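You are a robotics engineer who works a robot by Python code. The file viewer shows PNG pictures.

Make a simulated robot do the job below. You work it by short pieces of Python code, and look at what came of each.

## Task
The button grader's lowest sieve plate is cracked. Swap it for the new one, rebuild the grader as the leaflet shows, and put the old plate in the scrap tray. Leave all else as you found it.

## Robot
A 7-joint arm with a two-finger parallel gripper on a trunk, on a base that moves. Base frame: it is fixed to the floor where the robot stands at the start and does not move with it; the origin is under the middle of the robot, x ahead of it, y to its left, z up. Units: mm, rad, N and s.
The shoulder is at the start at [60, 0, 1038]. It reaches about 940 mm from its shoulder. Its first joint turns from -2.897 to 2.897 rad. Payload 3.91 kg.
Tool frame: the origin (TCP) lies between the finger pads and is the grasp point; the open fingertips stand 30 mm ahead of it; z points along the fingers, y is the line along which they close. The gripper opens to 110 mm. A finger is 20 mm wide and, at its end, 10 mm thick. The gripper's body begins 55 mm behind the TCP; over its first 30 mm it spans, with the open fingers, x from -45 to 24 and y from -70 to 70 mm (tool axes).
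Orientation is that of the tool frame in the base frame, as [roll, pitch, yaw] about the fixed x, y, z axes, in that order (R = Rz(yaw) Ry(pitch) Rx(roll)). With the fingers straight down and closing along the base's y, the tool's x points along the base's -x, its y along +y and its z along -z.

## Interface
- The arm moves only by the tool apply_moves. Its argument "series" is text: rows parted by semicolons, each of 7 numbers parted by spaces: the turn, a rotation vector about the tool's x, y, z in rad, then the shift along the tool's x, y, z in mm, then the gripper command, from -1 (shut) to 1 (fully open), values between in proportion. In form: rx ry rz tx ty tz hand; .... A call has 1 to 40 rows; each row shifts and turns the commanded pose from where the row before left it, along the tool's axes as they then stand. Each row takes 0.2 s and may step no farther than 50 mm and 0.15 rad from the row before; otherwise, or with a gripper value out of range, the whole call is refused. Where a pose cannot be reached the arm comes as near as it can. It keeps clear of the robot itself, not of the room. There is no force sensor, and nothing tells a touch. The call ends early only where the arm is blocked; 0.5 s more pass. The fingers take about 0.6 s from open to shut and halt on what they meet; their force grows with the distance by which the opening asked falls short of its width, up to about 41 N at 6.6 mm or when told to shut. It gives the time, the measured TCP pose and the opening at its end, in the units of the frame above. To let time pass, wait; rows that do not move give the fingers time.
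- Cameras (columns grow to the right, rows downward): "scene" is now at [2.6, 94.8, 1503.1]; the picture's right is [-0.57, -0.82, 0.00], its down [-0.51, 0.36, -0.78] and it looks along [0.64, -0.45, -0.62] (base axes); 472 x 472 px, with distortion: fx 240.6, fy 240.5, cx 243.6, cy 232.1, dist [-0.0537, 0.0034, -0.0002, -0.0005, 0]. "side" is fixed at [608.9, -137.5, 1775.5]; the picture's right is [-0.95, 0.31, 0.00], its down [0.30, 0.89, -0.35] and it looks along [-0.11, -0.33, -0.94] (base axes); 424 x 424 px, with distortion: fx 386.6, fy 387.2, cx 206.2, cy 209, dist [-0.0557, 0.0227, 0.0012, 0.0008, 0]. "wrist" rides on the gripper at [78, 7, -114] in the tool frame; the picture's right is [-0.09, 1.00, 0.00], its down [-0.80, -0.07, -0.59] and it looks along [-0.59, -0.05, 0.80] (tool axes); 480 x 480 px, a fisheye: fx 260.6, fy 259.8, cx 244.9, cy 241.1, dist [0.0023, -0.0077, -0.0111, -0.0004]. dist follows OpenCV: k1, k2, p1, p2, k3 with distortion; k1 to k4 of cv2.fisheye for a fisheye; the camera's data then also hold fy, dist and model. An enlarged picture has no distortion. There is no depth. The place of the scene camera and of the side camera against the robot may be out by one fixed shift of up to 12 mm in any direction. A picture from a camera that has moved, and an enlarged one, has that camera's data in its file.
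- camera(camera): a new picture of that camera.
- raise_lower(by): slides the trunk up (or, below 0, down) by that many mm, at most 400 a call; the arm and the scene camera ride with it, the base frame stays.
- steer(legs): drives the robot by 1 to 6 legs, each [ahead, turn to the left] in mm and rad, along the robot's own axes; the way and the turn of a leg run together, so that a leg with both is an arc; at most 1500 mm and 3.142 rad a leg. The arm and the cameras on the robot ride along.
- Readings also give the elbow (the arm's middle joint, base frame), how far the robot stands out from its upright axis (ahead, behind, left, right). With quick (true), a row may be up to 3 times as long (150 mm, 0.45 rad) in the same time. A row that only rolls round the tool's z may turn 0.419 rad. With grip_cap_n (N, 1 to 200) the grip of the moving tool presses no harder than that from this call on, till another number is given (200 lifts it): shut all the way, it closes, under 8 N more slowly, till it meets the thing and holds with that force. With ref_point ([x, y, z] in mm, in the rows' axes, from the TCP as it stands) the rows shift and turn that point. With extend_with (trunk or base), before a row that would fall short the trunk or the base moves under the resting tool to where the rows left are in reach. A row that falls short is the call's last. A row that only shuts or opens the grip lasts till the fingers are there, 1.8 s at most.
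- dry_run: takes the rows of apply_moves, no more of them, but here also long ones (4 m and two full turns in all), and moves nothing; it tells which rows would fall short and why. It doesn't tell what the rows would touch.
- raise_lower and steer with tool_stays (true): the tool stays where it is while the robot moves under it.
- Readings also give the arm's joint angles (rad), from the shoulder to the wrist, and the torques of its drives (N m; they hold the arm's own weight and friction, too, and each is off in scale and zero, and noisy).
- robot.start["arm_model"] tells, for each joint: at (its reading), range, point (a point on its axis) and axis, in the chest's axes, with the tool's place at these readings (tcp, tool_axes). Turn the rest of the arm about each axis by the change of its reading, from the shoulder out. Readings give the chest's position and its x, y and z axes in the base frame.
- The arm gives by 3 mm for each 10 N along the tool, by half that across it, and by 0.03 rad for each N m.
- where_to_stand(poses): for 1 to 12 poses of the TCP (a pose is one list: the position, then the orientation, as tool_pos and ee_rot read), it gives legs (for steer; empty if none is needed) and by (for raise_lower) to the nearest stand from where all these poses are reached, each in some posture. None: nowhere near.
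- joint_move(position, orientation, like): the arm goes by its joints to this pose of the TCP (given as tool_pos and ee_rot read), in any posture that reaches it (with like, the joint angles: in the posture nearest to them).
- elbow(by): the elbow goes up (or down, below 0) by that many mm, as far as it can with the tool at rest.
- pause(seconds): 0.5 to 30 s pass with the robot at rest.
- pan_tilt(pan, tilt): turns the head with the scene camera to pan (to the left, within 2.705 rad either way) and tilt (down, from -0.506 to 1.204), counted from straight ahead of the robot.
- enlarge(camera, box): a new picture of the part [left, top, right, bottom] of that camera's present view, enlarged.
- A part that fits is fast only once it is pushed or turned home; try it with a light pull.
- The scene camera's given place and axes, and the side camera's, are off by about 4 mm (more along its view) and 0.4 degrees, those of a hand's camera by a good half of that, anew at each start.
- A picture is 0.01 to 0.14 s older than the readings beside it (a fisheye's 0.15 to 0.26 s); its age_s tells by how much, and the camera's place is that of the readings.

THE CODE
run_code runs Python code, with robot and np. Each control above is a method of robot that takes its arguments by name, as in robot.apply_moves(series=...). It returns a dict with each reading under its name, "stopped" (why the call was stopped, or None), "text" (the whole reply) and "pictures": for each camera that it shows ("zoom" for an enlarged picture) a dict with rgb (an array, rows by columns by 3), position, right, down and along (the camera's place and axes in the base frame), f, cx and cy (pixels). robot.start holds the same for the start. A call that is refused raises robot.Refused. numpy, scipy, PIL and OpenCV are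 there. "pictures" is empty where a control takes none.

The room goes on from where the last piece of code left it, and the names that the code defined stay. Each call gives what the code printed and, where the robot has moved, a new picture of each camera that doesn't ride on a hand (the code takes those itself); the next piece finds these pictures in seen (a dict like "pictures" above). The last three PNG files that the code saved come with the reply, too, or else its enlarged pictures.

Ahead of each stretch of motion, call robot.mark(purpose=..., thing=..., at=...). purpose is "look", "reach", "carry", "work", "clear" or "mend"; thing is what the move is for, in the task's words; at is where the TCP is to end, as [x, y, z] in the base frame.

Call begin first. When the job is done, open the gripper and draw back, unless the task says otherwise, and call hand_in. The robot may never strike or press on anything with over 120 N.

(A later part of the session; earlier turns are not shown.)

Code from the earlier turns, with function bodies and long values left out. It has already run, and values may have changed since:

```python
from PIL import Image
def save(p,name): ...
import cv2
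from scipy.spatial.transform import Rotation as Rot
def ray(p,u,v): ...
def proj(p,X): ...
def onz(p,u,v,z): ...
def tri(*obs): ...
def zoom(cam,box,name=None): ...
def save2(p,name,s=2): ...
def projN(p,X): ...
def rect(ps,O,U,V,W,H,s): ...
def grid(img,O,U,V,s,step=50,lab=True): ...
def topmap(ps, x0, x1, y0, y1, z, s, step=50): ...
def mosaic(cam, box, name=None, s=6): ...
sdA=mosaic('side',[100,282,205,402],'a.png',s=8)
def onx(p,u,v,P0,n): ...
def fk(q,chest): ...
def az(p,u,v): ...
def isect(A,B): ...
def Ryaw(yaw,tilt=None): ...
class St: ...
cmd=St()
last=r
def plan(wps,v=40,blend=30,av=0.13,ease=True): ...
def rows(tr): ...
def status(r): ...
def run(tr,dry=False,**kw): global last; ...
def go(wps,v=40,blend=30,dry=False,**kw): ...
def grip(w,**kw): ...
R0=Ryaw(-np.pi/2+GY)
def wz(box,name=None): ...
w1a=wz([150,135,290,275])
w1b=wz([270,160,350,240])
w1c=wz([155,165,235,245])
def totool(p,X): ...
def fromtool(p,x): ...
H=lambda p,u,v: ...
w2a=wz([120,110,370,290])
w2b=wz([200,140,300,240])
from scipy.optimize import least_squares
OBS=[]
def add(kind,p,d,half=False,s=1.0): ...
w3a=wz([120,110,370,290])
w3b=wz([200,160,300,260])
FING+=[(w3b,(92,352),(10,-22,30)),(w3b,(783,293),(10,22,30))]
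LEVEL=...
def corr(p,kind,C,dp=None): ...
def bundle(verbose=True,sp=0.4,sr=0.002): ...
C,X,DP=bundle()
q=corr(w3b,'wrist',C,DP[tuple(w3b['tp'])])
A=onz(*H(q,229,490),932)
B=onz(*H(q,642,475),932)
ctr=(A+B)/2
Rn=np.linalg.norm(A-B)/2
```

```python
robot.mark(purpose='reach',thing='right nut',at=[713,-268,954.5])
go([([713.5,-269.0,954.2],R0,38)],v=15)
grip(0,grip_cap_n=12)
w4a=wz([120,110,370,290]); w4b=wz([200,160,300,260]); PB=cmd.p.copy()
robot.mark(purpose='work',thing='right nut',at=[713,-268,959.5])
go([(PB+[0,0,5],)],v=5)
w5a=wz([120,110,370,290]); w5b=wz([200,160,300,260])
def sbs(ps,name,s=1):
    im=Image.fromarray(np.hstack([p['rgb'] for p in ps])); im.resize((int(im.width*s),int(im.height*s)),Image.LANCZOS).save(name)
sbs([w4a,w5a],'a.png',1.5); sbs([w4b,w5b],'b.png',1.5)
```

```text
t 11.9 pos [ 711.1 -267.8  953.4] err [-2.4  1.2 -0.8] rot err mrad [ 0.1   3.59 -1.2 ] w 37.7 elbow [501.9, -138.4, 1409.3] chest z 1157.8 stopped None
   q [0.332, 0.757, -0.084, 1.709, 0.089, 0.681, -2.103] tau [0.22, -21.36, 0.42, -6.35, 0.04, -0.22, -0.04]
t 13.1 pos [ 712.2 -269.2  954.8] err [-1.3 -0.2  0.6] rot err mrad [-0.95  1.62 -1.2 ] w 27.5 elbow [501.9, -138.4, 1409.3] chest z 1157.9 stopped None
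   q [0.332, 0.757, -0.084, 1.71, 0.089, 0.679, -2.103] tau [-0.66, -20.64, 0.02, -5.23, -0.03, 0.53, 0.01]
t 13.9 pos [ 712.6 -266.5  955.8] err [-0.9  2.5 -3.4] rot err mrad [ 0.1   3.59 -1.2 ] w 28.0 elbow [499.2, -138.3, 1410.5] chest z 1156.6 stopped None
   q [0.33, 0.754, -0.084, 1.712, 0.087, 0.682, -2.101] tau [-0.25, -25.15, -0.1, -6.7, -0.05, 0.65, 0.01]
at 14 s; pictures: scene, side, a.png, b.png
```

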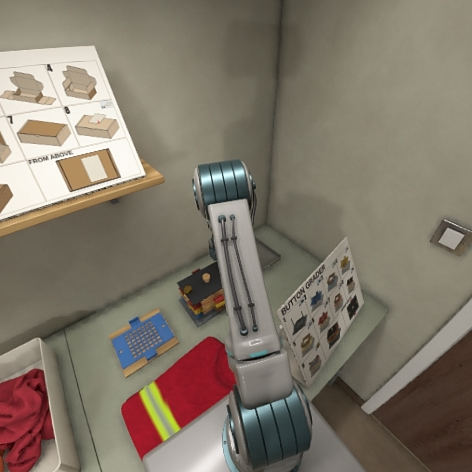

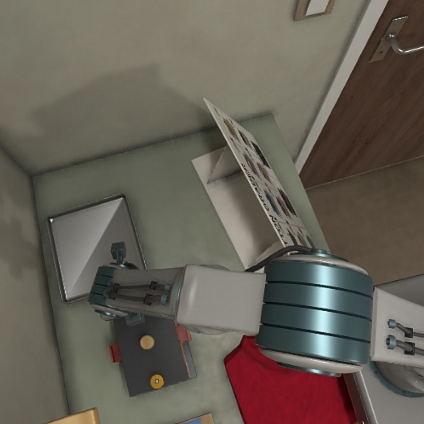

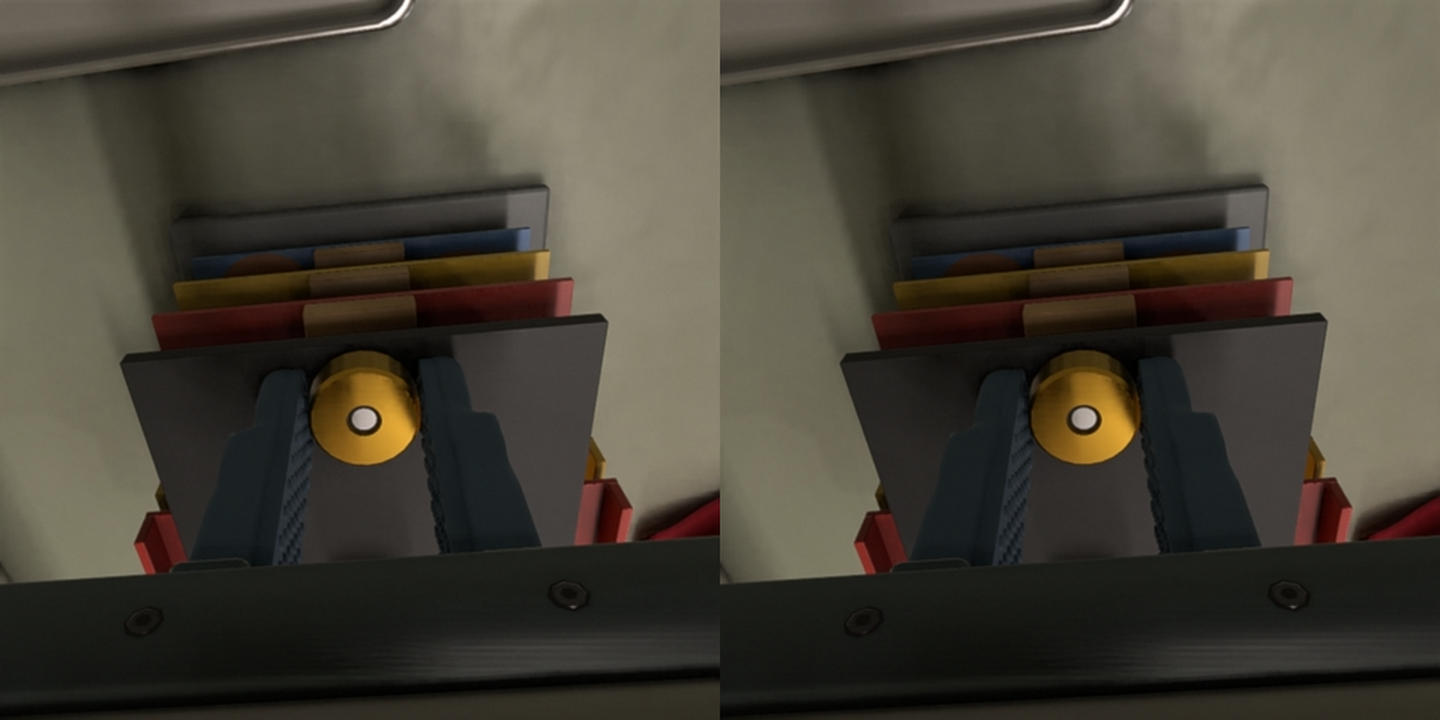

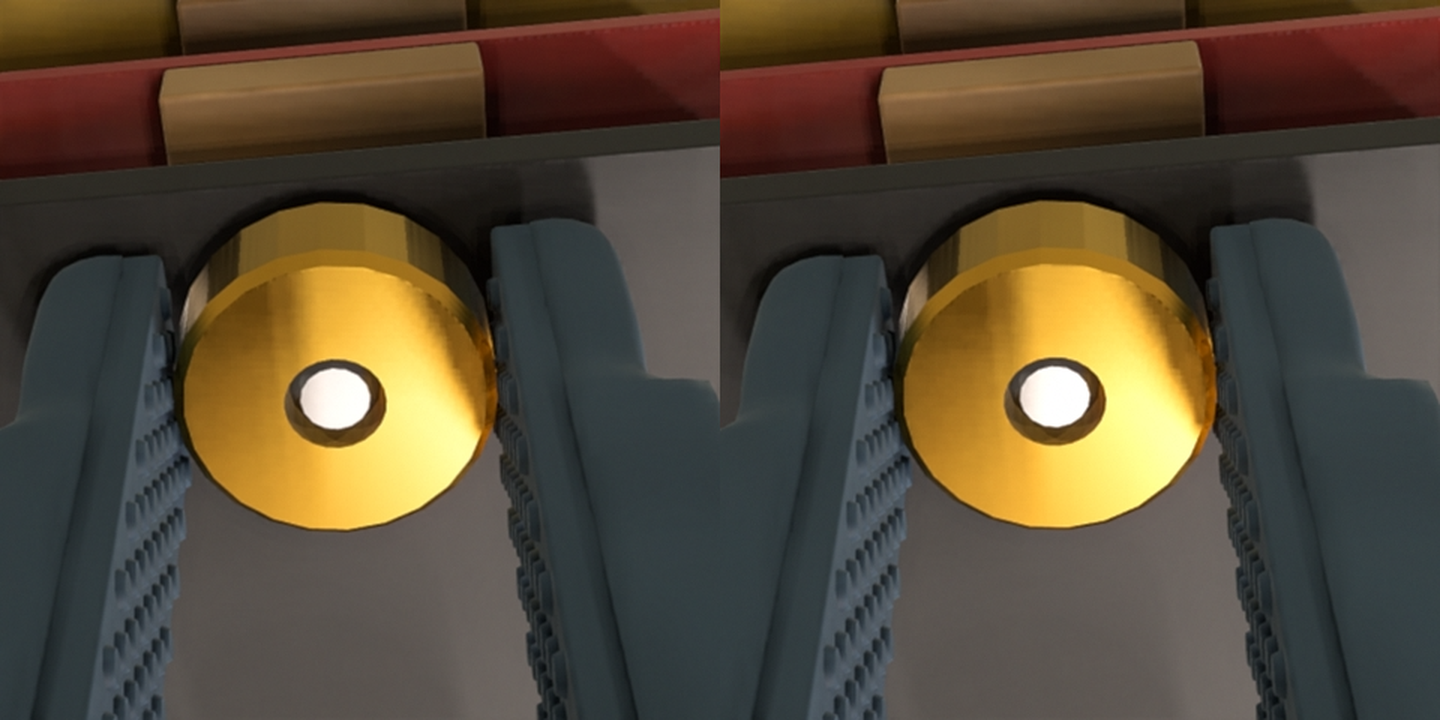

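```python
L=mosaic('scene',[275,232,370,392],s=7); save(L,'a.png')
p=zoom('scene',[285,330,335,390]); save2(p,'b.png')
```

```text
at 14 s; pictures: a.png, b.png
```

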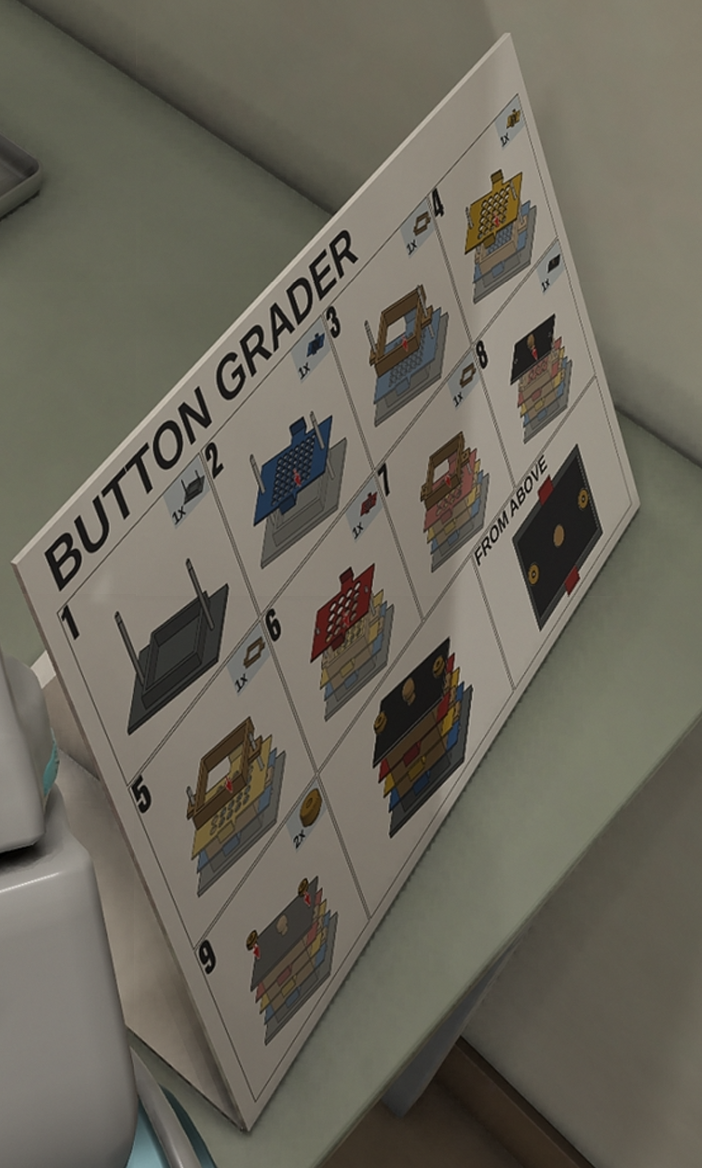

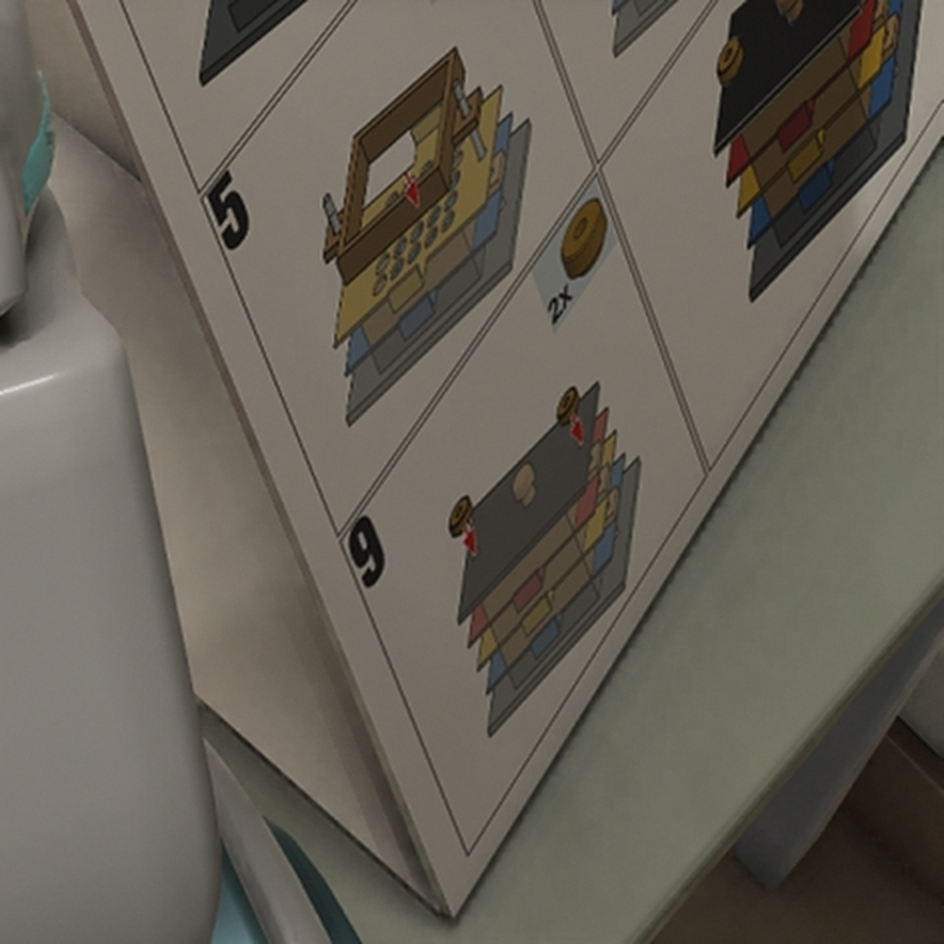

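```python
MP=np.mean([totool(p,p['position']) for p in (w1a,w2a,w3a,w4a,w5a)],0)
MA=np.mean([p['tR'].inv().apply(np.array([p['right'],p['down'],p['along']])) for p in (w1a,w2a,w3a,w4a,w5a)],0)
print(MP,MA.round(4).tolist())
def setpose(p,tp,tR):
    p['tp']=np.array(tp,float);p['tR']=tR; p['position']=tR.apply(MP)+tp; p['right'],p['down'],p['along']=tR.apply(MA); return p
for ps_,tp in [((w1a,w1b,w1c),[660,-330,1090]),((w2a,w2b),[711,-272,995]),((w3a,w3b),[712.8,-270.3,962])]:
    for p in ps_: setpose(p,np.array(tp,float),R0)
C,X,DP=bundle(sp=0.3,sr=0.001)
def wz(box,name=None):
    p=zoom('wrist',box,name); return setpose(p,cmd.p.copy(),cmd.R)
def turn(dyaw,dz=0,step=0.4,xy=None,w=None,**kw):
    n=int(np.ceil(abs(dyaw)/step)); p0=cmd.p.copy(); p1=p0+[0,0,dz]
    if xy is not None: p1[:2]=xy
    w0=cmd.w; w1_=w0 if w is None else w
    return run([(p0+(p1-p0)*k/n,Rot.from_rotvec([0,0,dyaw*k/n])*cmd.R,w1_) for k in range(1,n+1)],**kw)
robot.mark(purpose='work',thing='right nut',at=[713,-268,955.5])
turn(0.75,dz=955.7-cmd.p[2],step=0.13,xy=[714.1,-269],grip_cap_n=25)
w6a=wz([120,110,370,290]); w6b=wz([200,160,300,260])
sbs([w4a,w6a],'a.png',1.5); sbs([w4b,w6b],'b.png',1.5)
```

```text
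[  78.38    6.69 -112.95] [[-0.0862, 0.9963, 0.0006], [-0.8017, -0.0689, -0.5938], [-0.5916, -0.0516, 0.8046]]
rms 0.4599102356618141 pad 0.721198716700488
scene [-1.89 -1.66 -1.92] [2.15 0.35 1.15]
side [1.05 1.14 0.21] [ 2.49 -1.84  5.1 ]
wrist [-0.3  -1.16 -1.08] [-2.76  2.39  2.12]
shift [-4.6  -2.83 -9.31] []
[ 660. -330. 1090.] [-0.14 -0.13 -0.14] [-0.56  0.36 -0.52]
[ 711. -272.  995.] [ 0.34 -0.03  0.04] [0.01 0.02 0.14]
[ 712.8 -270.3  962. ] [-0.19  0.16  0.11] [ 0.22  0.14 -0.04]
backlipL [ 800.68 -176.79  905.7 ] [0.77 1.06 1.55]
backlipR [ 799.88 -211.92  905.07] [0.82 0.97 1.93]
baseBk [ 786.79 -293.61  807.7 ] [0.71 0.8  1.79]
baseL [643.64 -92.04 807.65] [0.77 1.3  1.78]
baseR [ 638.83 -289.11  807.69] [0.5  0.77 1.77]
blueBk [ 774.98 -285.77  834.18] [0.87 0.98 2.71]
blueR [ 651.53 -282.19  834.18] [0.58 0.98 2.7 ]
lid1 [ 779.16 -102.89  920.73] [0.76 1.27 1.44]
lid2 [655.87 -99.74 920.7 ] [0.67 1.25 1.41]
lid3 [ 651.53 -281.73  920.69] [0.36 0.72 1.4 ]
lid4 [ 774.71 -284.85  920.77] [0.49 0.72 1.41]
postA [ 717.39 -114.77  935.42] [0.64 1.21 1.42]
postB [ 713.45 -269.85  935.46] [0.27 0.75 1.4 ]
redBk [ 774.75 -285.29  890.02] [0.55 0.75 1.52]
redL [656.01 -99.68 890.05] [0.68 1.25 1.51]
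redR [ 651.56 -281.92  890.01] [0.38 0.73 1.49]
redlipL [ 631.01 -172.56  905.73] [0.52 1.02 1.53]
redlipR [ 629.81 -207.79  905.18] [0.46 0.91 1.42]
yelBk [ 774.99 -285.63  861.94] [0.59 0.77 1.61]
yelL [655.89 -99.28 861.94] [0.7  1.26 1.59]
yelR [ 651.4  -281.91  861.94] [0.41 0.74 1.58]
t 15.5 pos [ 711.7 -268.4  957.6] err [-2.4  0.6  1.9] rot err mrad [ 1.31  4.58 -8.2 ] w 27.2 elbow [486.0, -164.4, 1408.8] chest z 1157.4 stopped None
   q [0.459, 0.757, 0.096, 1.702, -0.11, 0.693, -2.686] tau [-1.96, -20.48, 2.9, -6.98, 0.1, -0.59, -0.27]
at 15 s; pictures: scene, side, a.png, b.png
```

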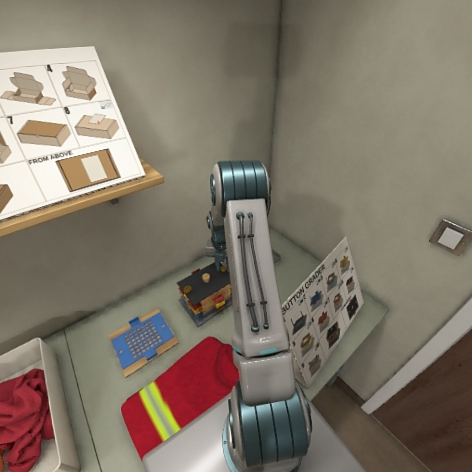

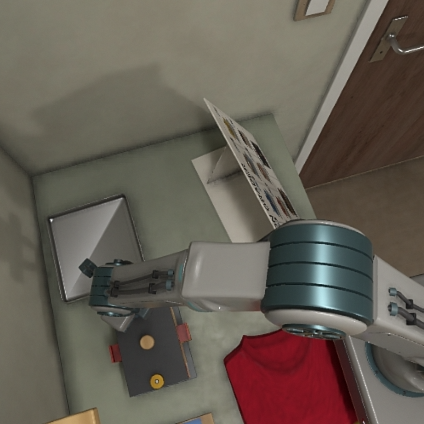

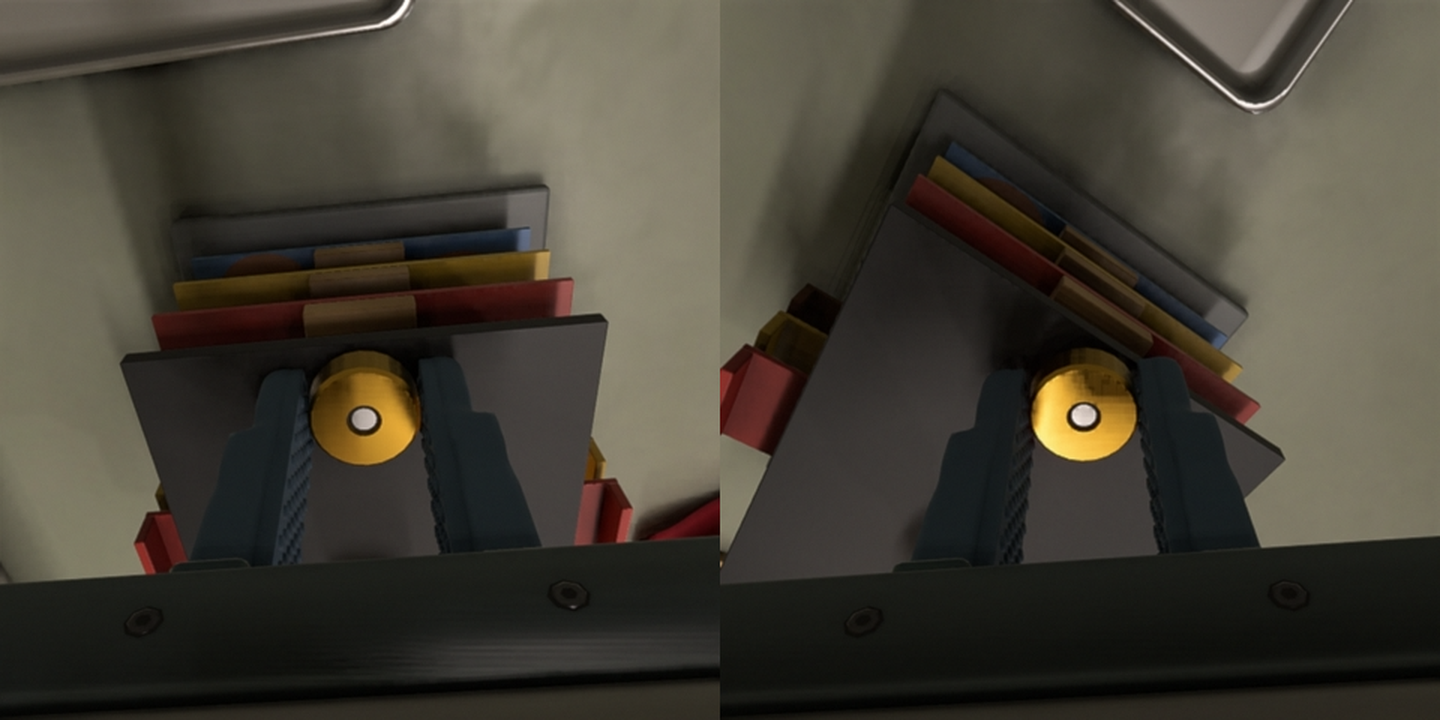

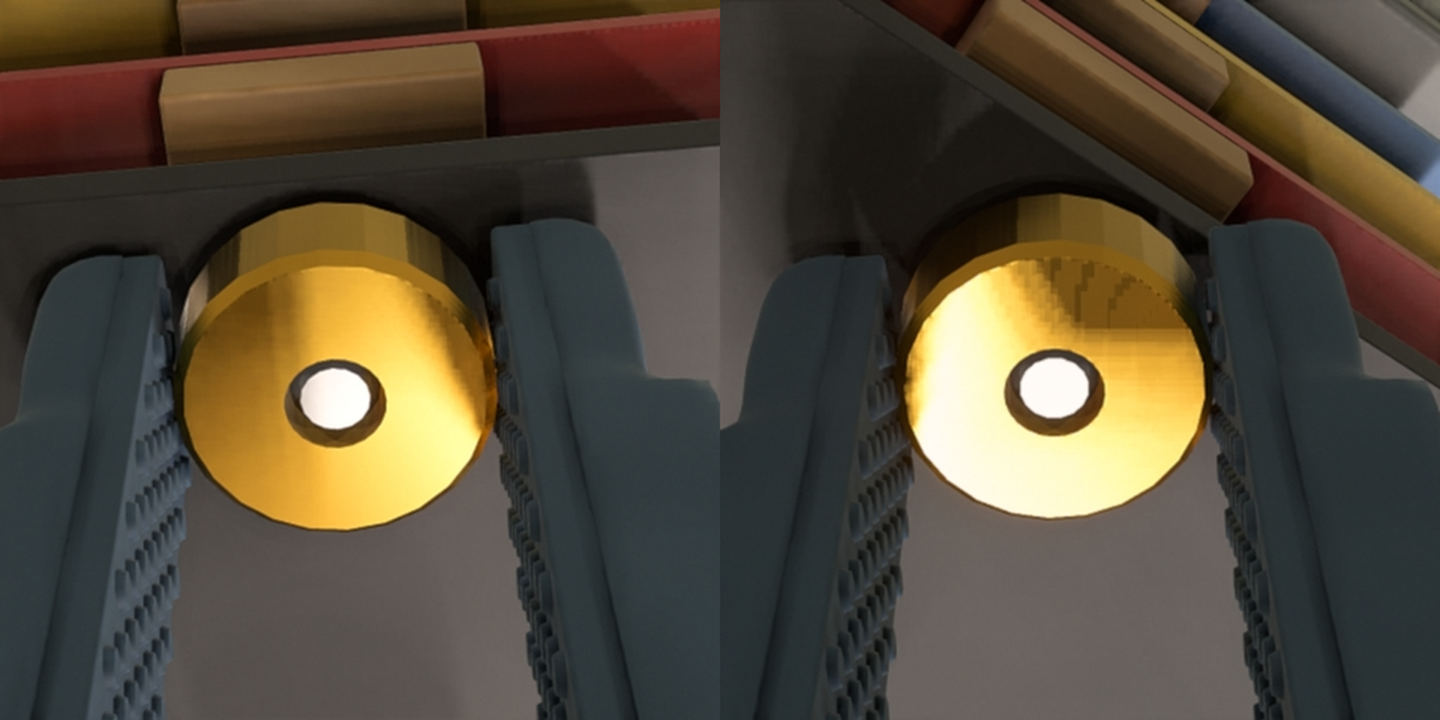

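```python
def crop(p,box,s):
    im=Image.fromarray(p['rgb']).crop(box); return np.array(im.resize((im.width*s,im.height*s),Image.BICUBIC))
ims=[crop(p,(110,120,340,370),3) for p in (w4b,w5b,w6b)]
Image.fromarray(np.hstack([(255*(i/255.)**0.8).astype(np.uint8) for i in ims])).save('a.png')
def outline(p,zc,cx=None):
    # radial profile of the nut's top-face edge in the tool frame
    pass
sdB=mosaic('side',[100,282,205,402],s=8)
sbs([sdA,dict(rgb=sdB['rgb'][:sdA['rgb'].shape[0],:sdA['rgb'].shape[1]])],'b.png')
```

```text
at 15 s; pictures: b.png
```

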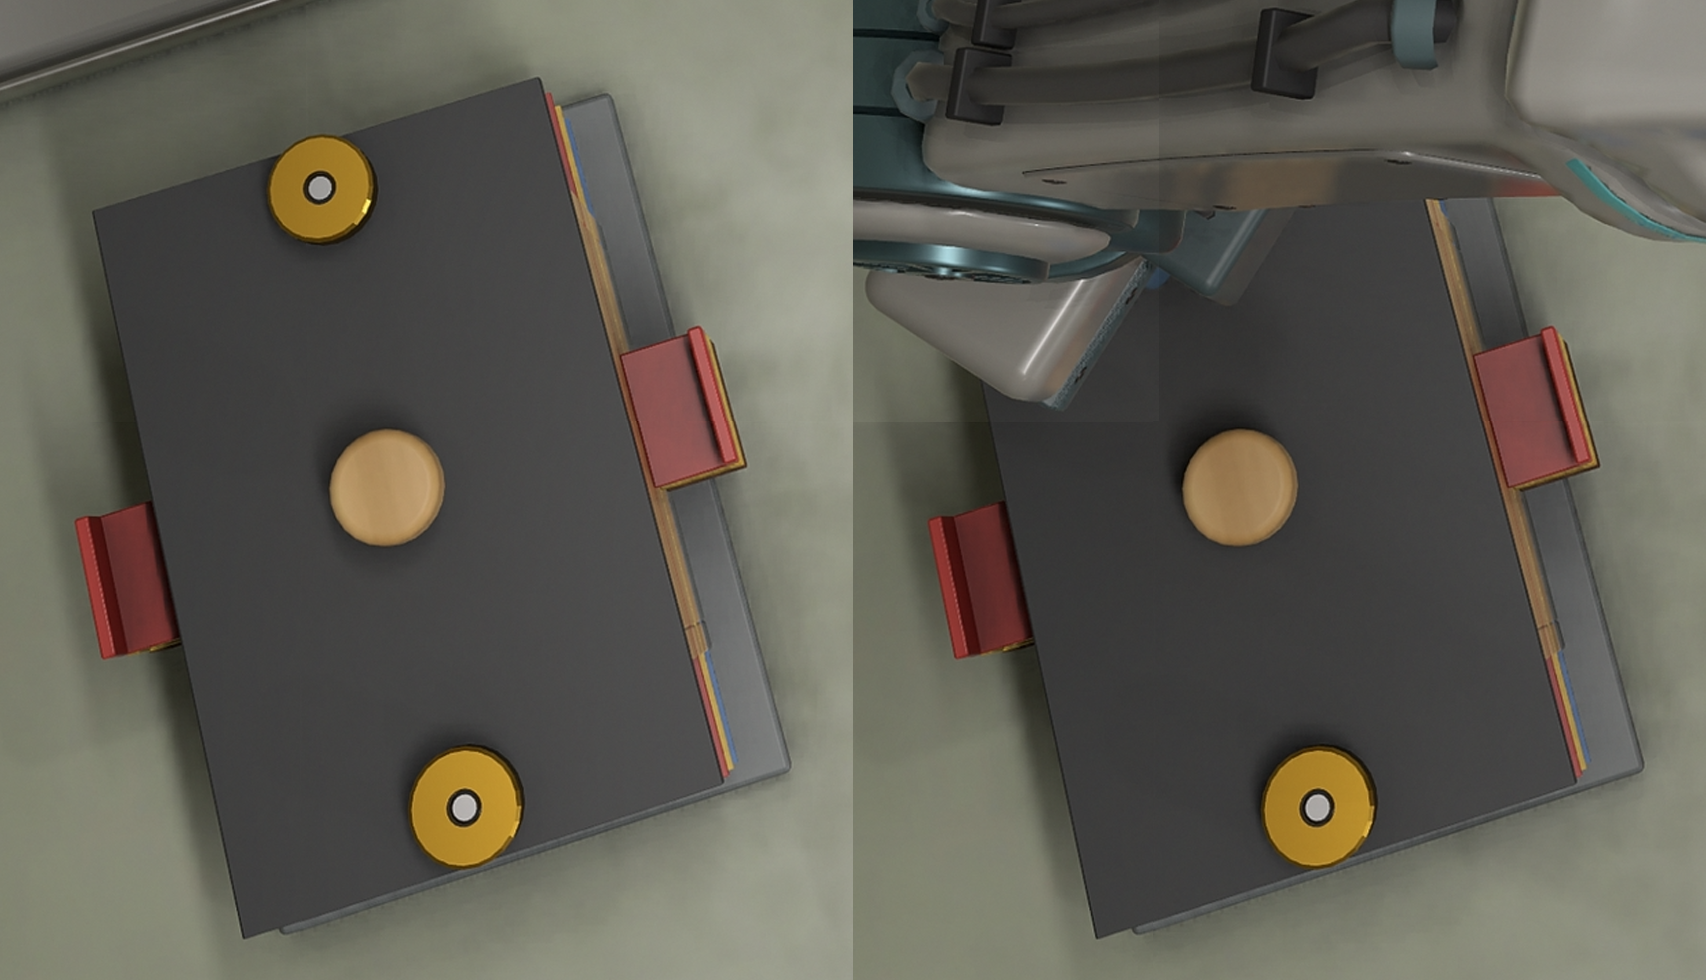

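View /workdir/runs/start0/a.png

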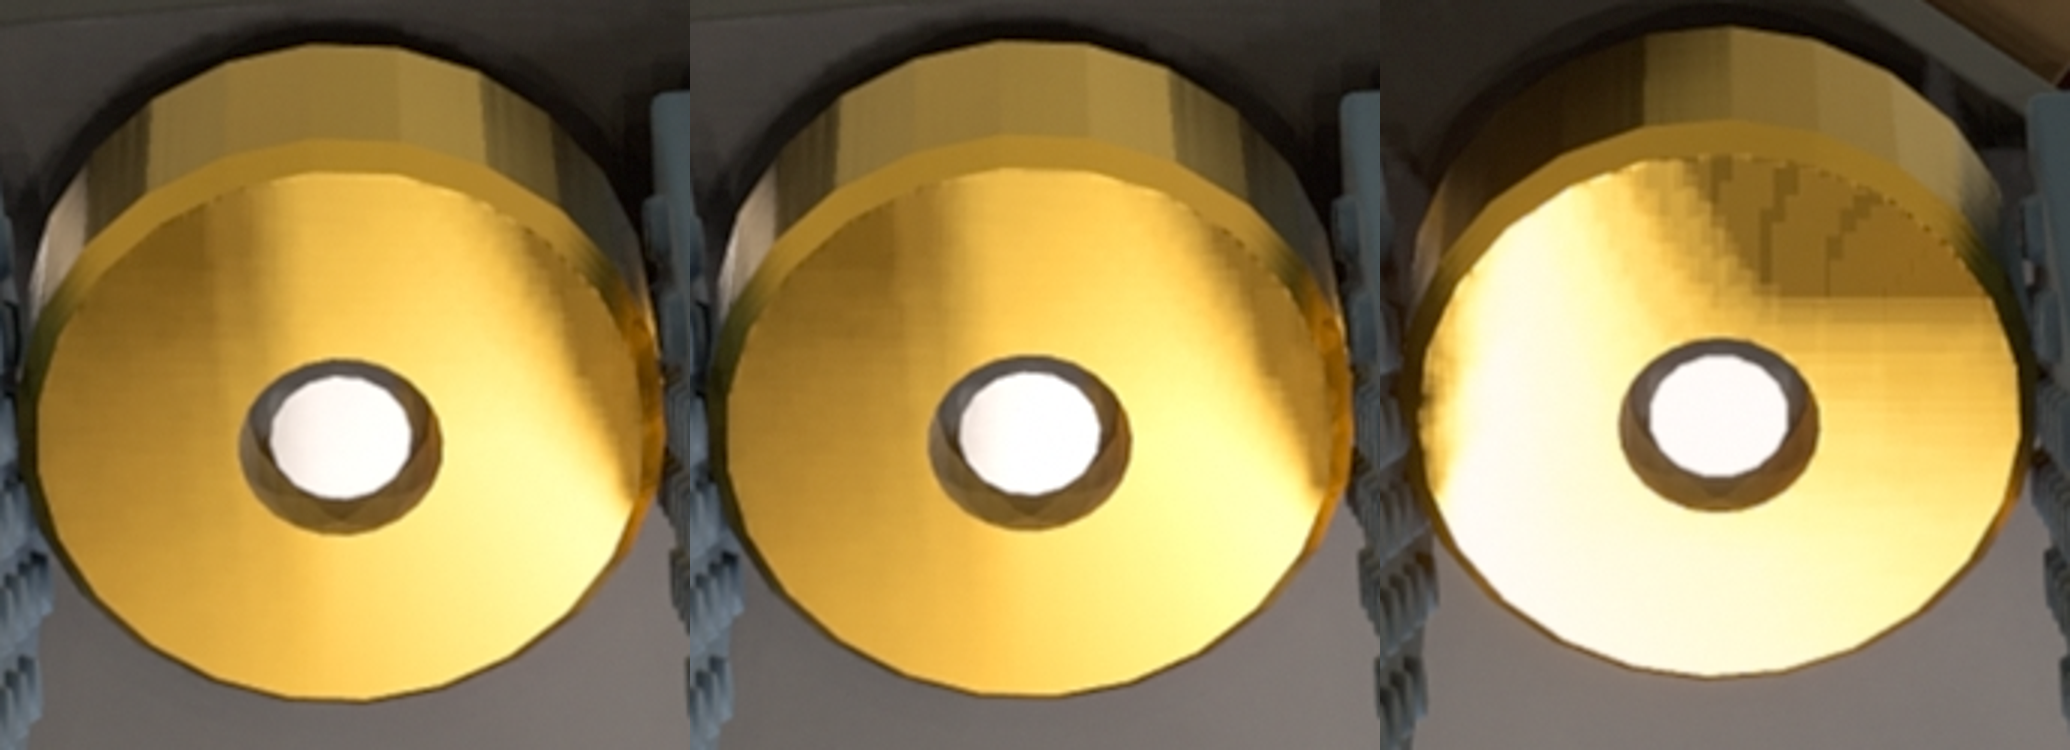

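```python
grip(0,grip_cap_n=200)
w7b=wz([200,160,300,260]); w7a=wz([120,110,370,290])
turn(0.2,dz=6,step=0.05)
w8b=wz([200,160,300,260]); w8a=wz([120,110,370,290])
ims=[crop(p,(110,120,340,370),3) for p in (w6b,w7b,w8b)]
Image.fromarray(np.hstack([(255*(i/255.)**0.8).astype(np.uint8) for i in ims])).save('a.png')
sbs([w7a,w8a],'b.png',1.5)
```

```text
t 15.9 pos [ 711.7 -268.4  957.5] err [-2.4  0.6  1.8] rot err mrad [ 0.55  3.93 -5.2 ] w 26.6 elbow [485.6, -167.9, 1410.1] chest z 1157.4 stopped None
   q [0.463, 0.757, 0.098, 1.703, -0.11, 0.691, -2.691] tau [-1.88, -20.62, 2.81, -6.42, 0.19, -0.62, -0.31]
t 17.2 pos [ 712.6 -267.8  957.1] err [-1.5  1.2 -4.6] rot err mrad [ 2.37  5.74 -3.2 ] w 26.7 elbow [476.1, -181.5, 1404.6] chest z 1158.1 stopped None
   q [0.532, 0.759, 0.194, 1.707, -0.208, 0.702, -2.82] tau [-2.06, -26.54, 3.43, -9.92, 0.14, -1.01, -0.19]
at 17 s; pictures: scene, side, b.png
```

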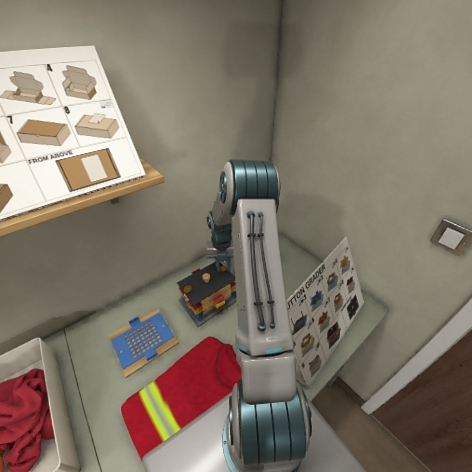

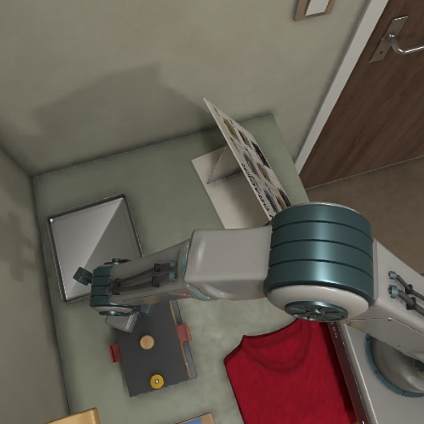

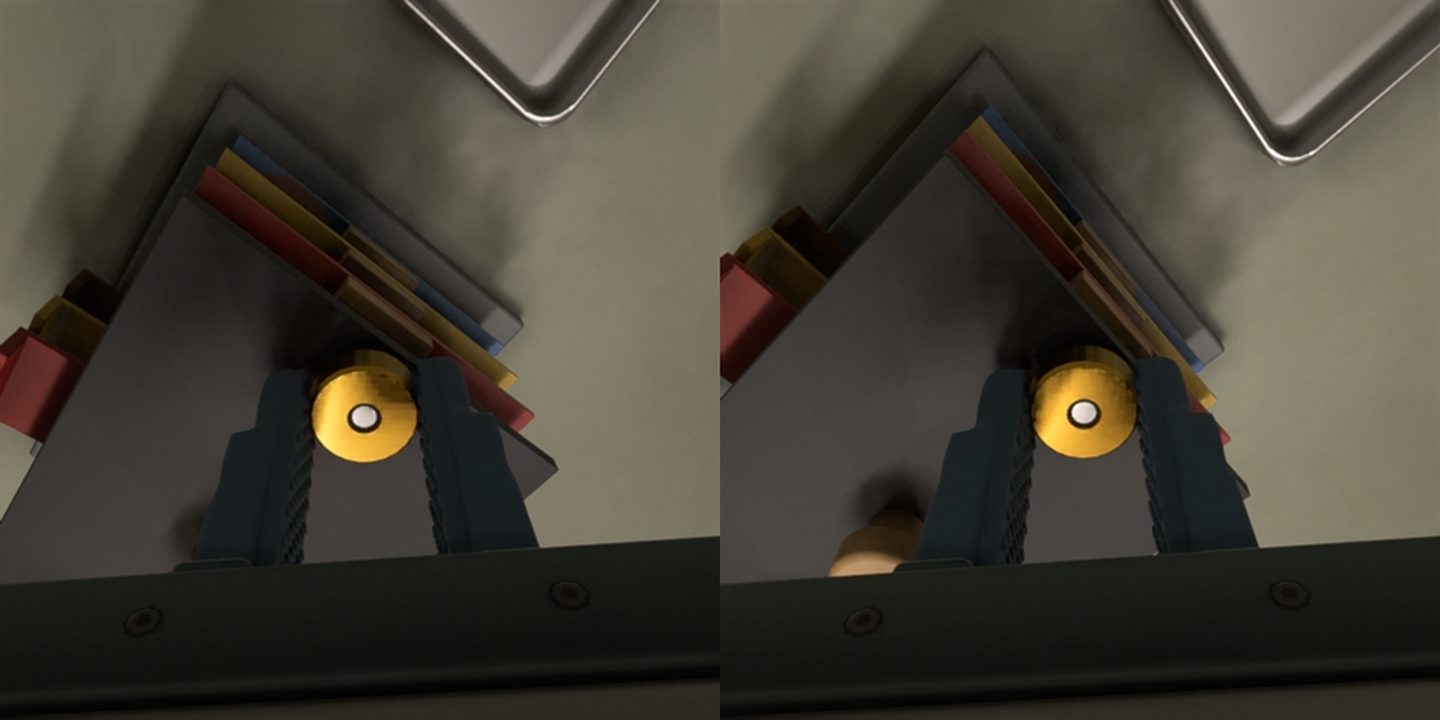

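View /workdir/runs/start0/a.png

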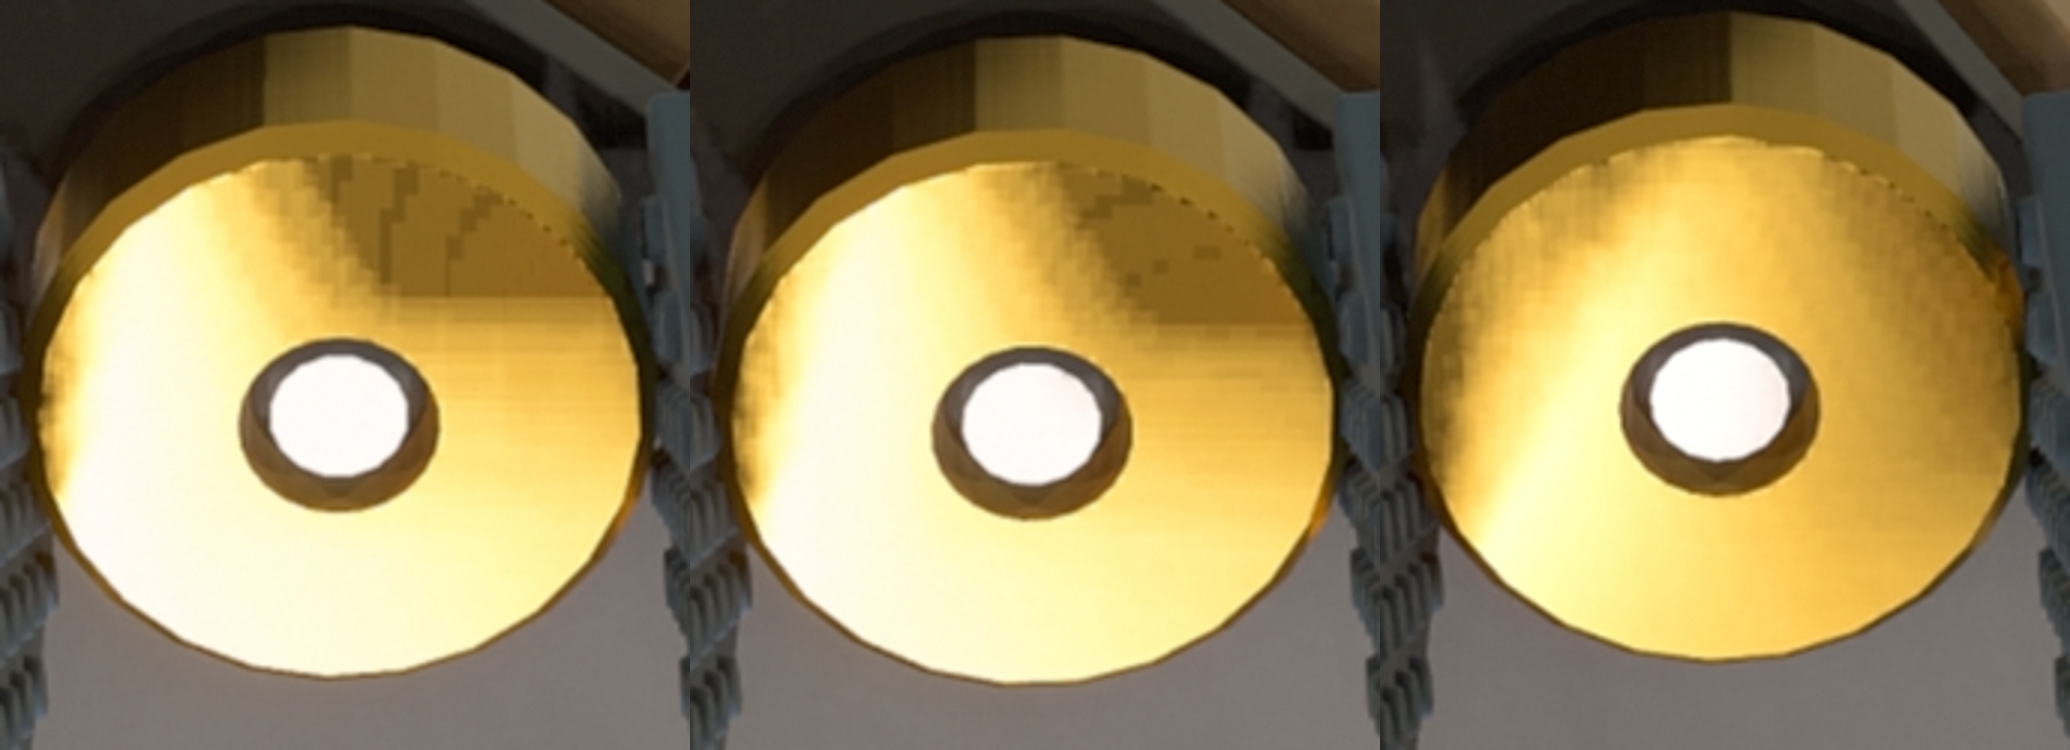

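```python
import time
w9b=wz([200,160,300,260]); w9a=wz([120,110,370,290])
print(np.abs(w9a['rgb'].astype(int)-w8a['rgb']).mean(), w9a['age_s'], w8a['age_s'])
for p in (w4a,w4b): setpose(p,PB,R0)
for p in (w5a,w5b): setpose(p,PB+[0,0,0.3],R0)
outs=[];outs2=[]
for pa,pb,dz in [(w3a,w3b,0),(w4a,w4b,0),(w6a,w6b,0),(w7a,w7b,0),(w8a,w8b,-4.5),(w9a,w9b,-4.5)]:
    q=corr(pb,'wrist',C); q['position']=q['position']+[0,0,dz]
    outs.append(rect([q],[713.6+18,-269.6+18,934.5],[0,-1,0],[-1,0,0],36,36,12))
    q=corr(pa,'wrist',C); q['position']=q['position']+[0,0,dz]
    im=rect([q],[713.6+80,-269.6+80,920.7],[0,-1,0],[-1,0,0],160,160,2.7).copy()
    for n in('lid3','lid4'): cv2.drawMarker(im,(int((-269.6+80-X[n][1])*2.7),int((713.6+80-X[n][0])*2.7)),(0,255,0),0,9,1)
    outs2.append(im)
Image.fromarray(np.vstack([np.hstack(outs[:3]),np.hstack(outs[3:])])).save('a.png')
Image.fromarray(np.vstack([np.hstack(outs2[:3]),np.hstack(outs2[3:])])).save('b.png')
save(dict(rgb=np.array(Image.open('a.png'))),'a.png')
```

```text
2.9165885416666666 0.162 0.162
at 17 s; pictures: b.png, a.png
```

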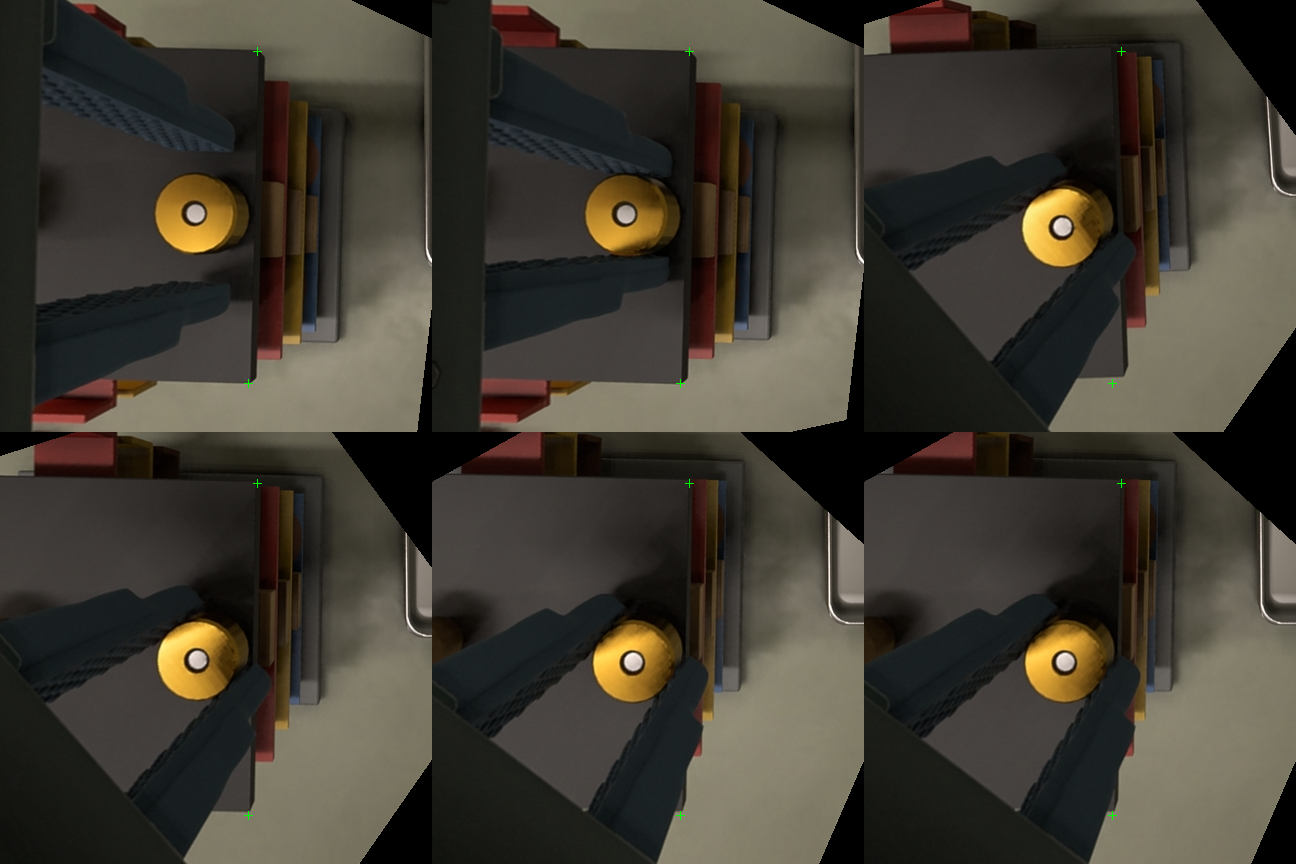

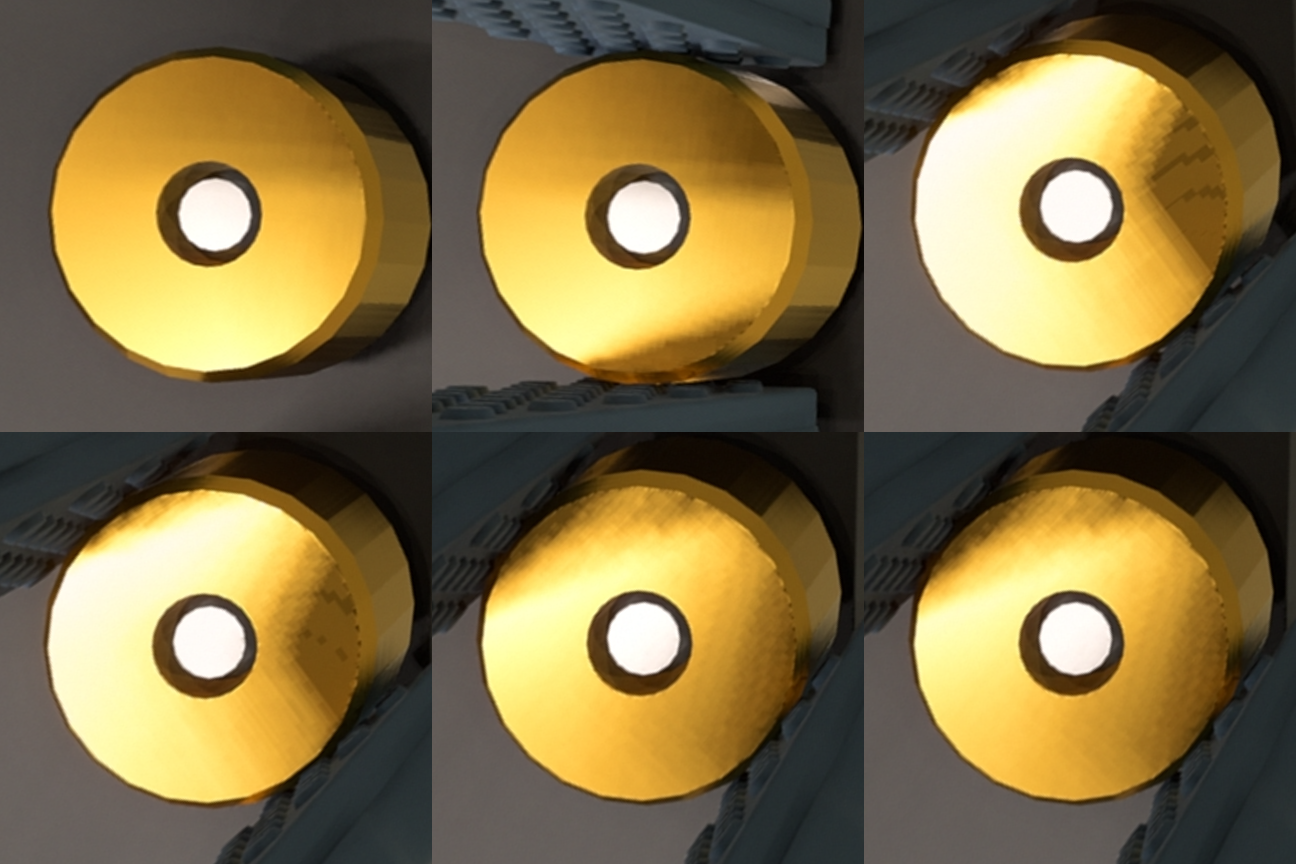

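View /workdir/runs/start0/b.png

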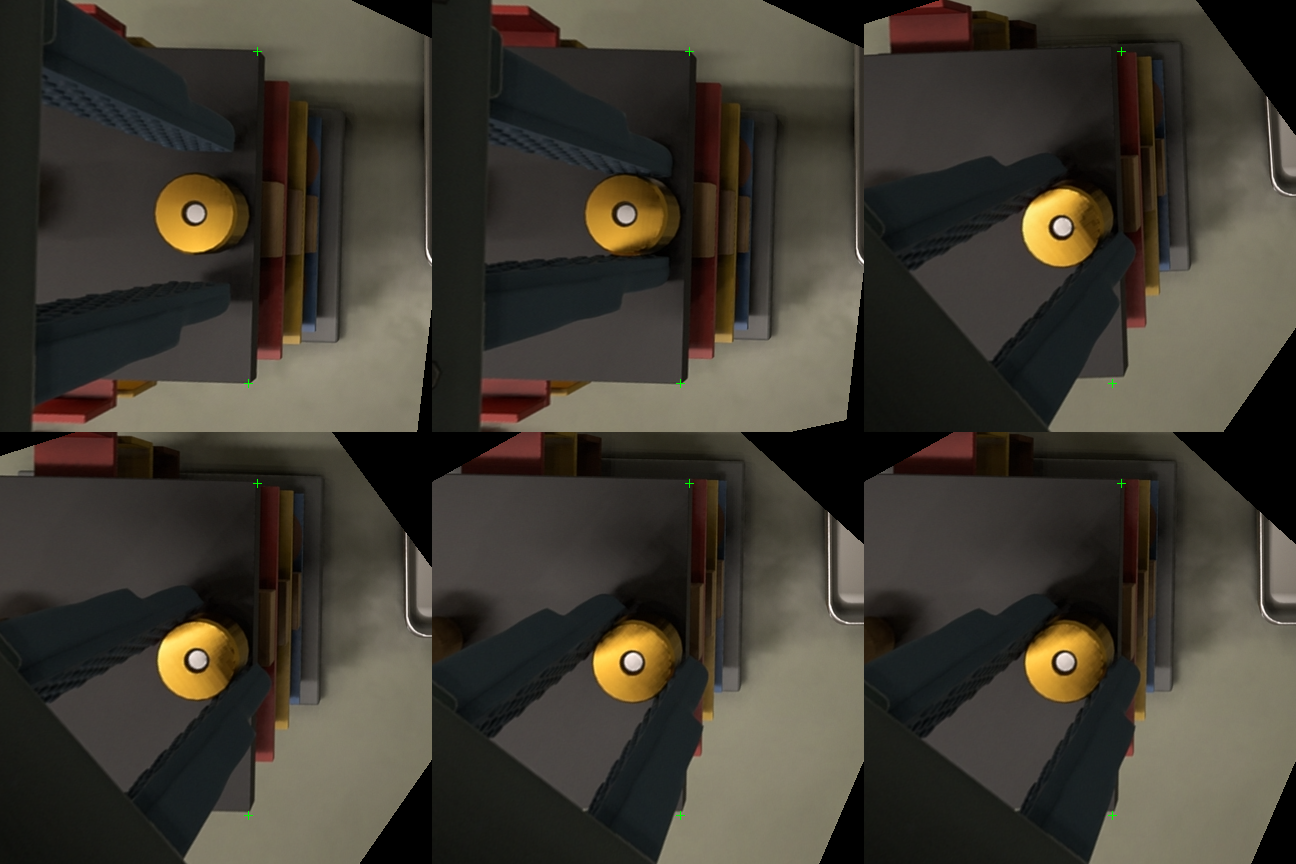

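```python
def run(tr,dry=False,dwell=0,**kw):
    global last
    tr=list(tr)+[tr[-1]]*dwell
    rw=rows(tr)
    if dry:
        print(len(rw),'rows;',robot.dry_run(series=';'.join(rw[:40]))['text']); return
    for i in range(0,len(rw),40):
        r=robot.apply_moves(series=';'.join(rw[i:i+40]),**kw); last=r
        if r['stopped']:
            print('STOPPED',r['text']); cmd.p=np.array(r['tool_pos'],float); cmd.R=Rot.from_euler('xyz',r['ee_rot']); raise RuntimeError('stopped')
    cmd.p,cmd.R,cmd.w=tr[-1]; status(r); return r
robot.mark(purpose='work',thing='right nut',at=[713,-268,966])
go([(cmd.p+[0,0,4.5],)],v=3,dwell=1)
w10b=wz([200,160,300,260]); w10a=wz([120,110,370,290])
sbs([w8b,w10b],'a.png',1.5); sbs([w8a,w10a],'b.png',1.5)
```

```text
t 17.9 pos [ 712.4 -268.4  959.3] err [-1.7  0.6 -6.9] rot err mrad [1.74 4.95 6.8 ] w 26.6 elbow [470.3, -189.1, 1408.4] chest z 1156.1 stopped None
   q [0.579, 0.761, 0.26, 1.712, -0.278, 0.71, -2.773] tau [0.72, -31.58, 3.5, -12.31, -0.01, -0.52, -0.01]
at 18 s; pictures: scene, side, a.png, b.png
```

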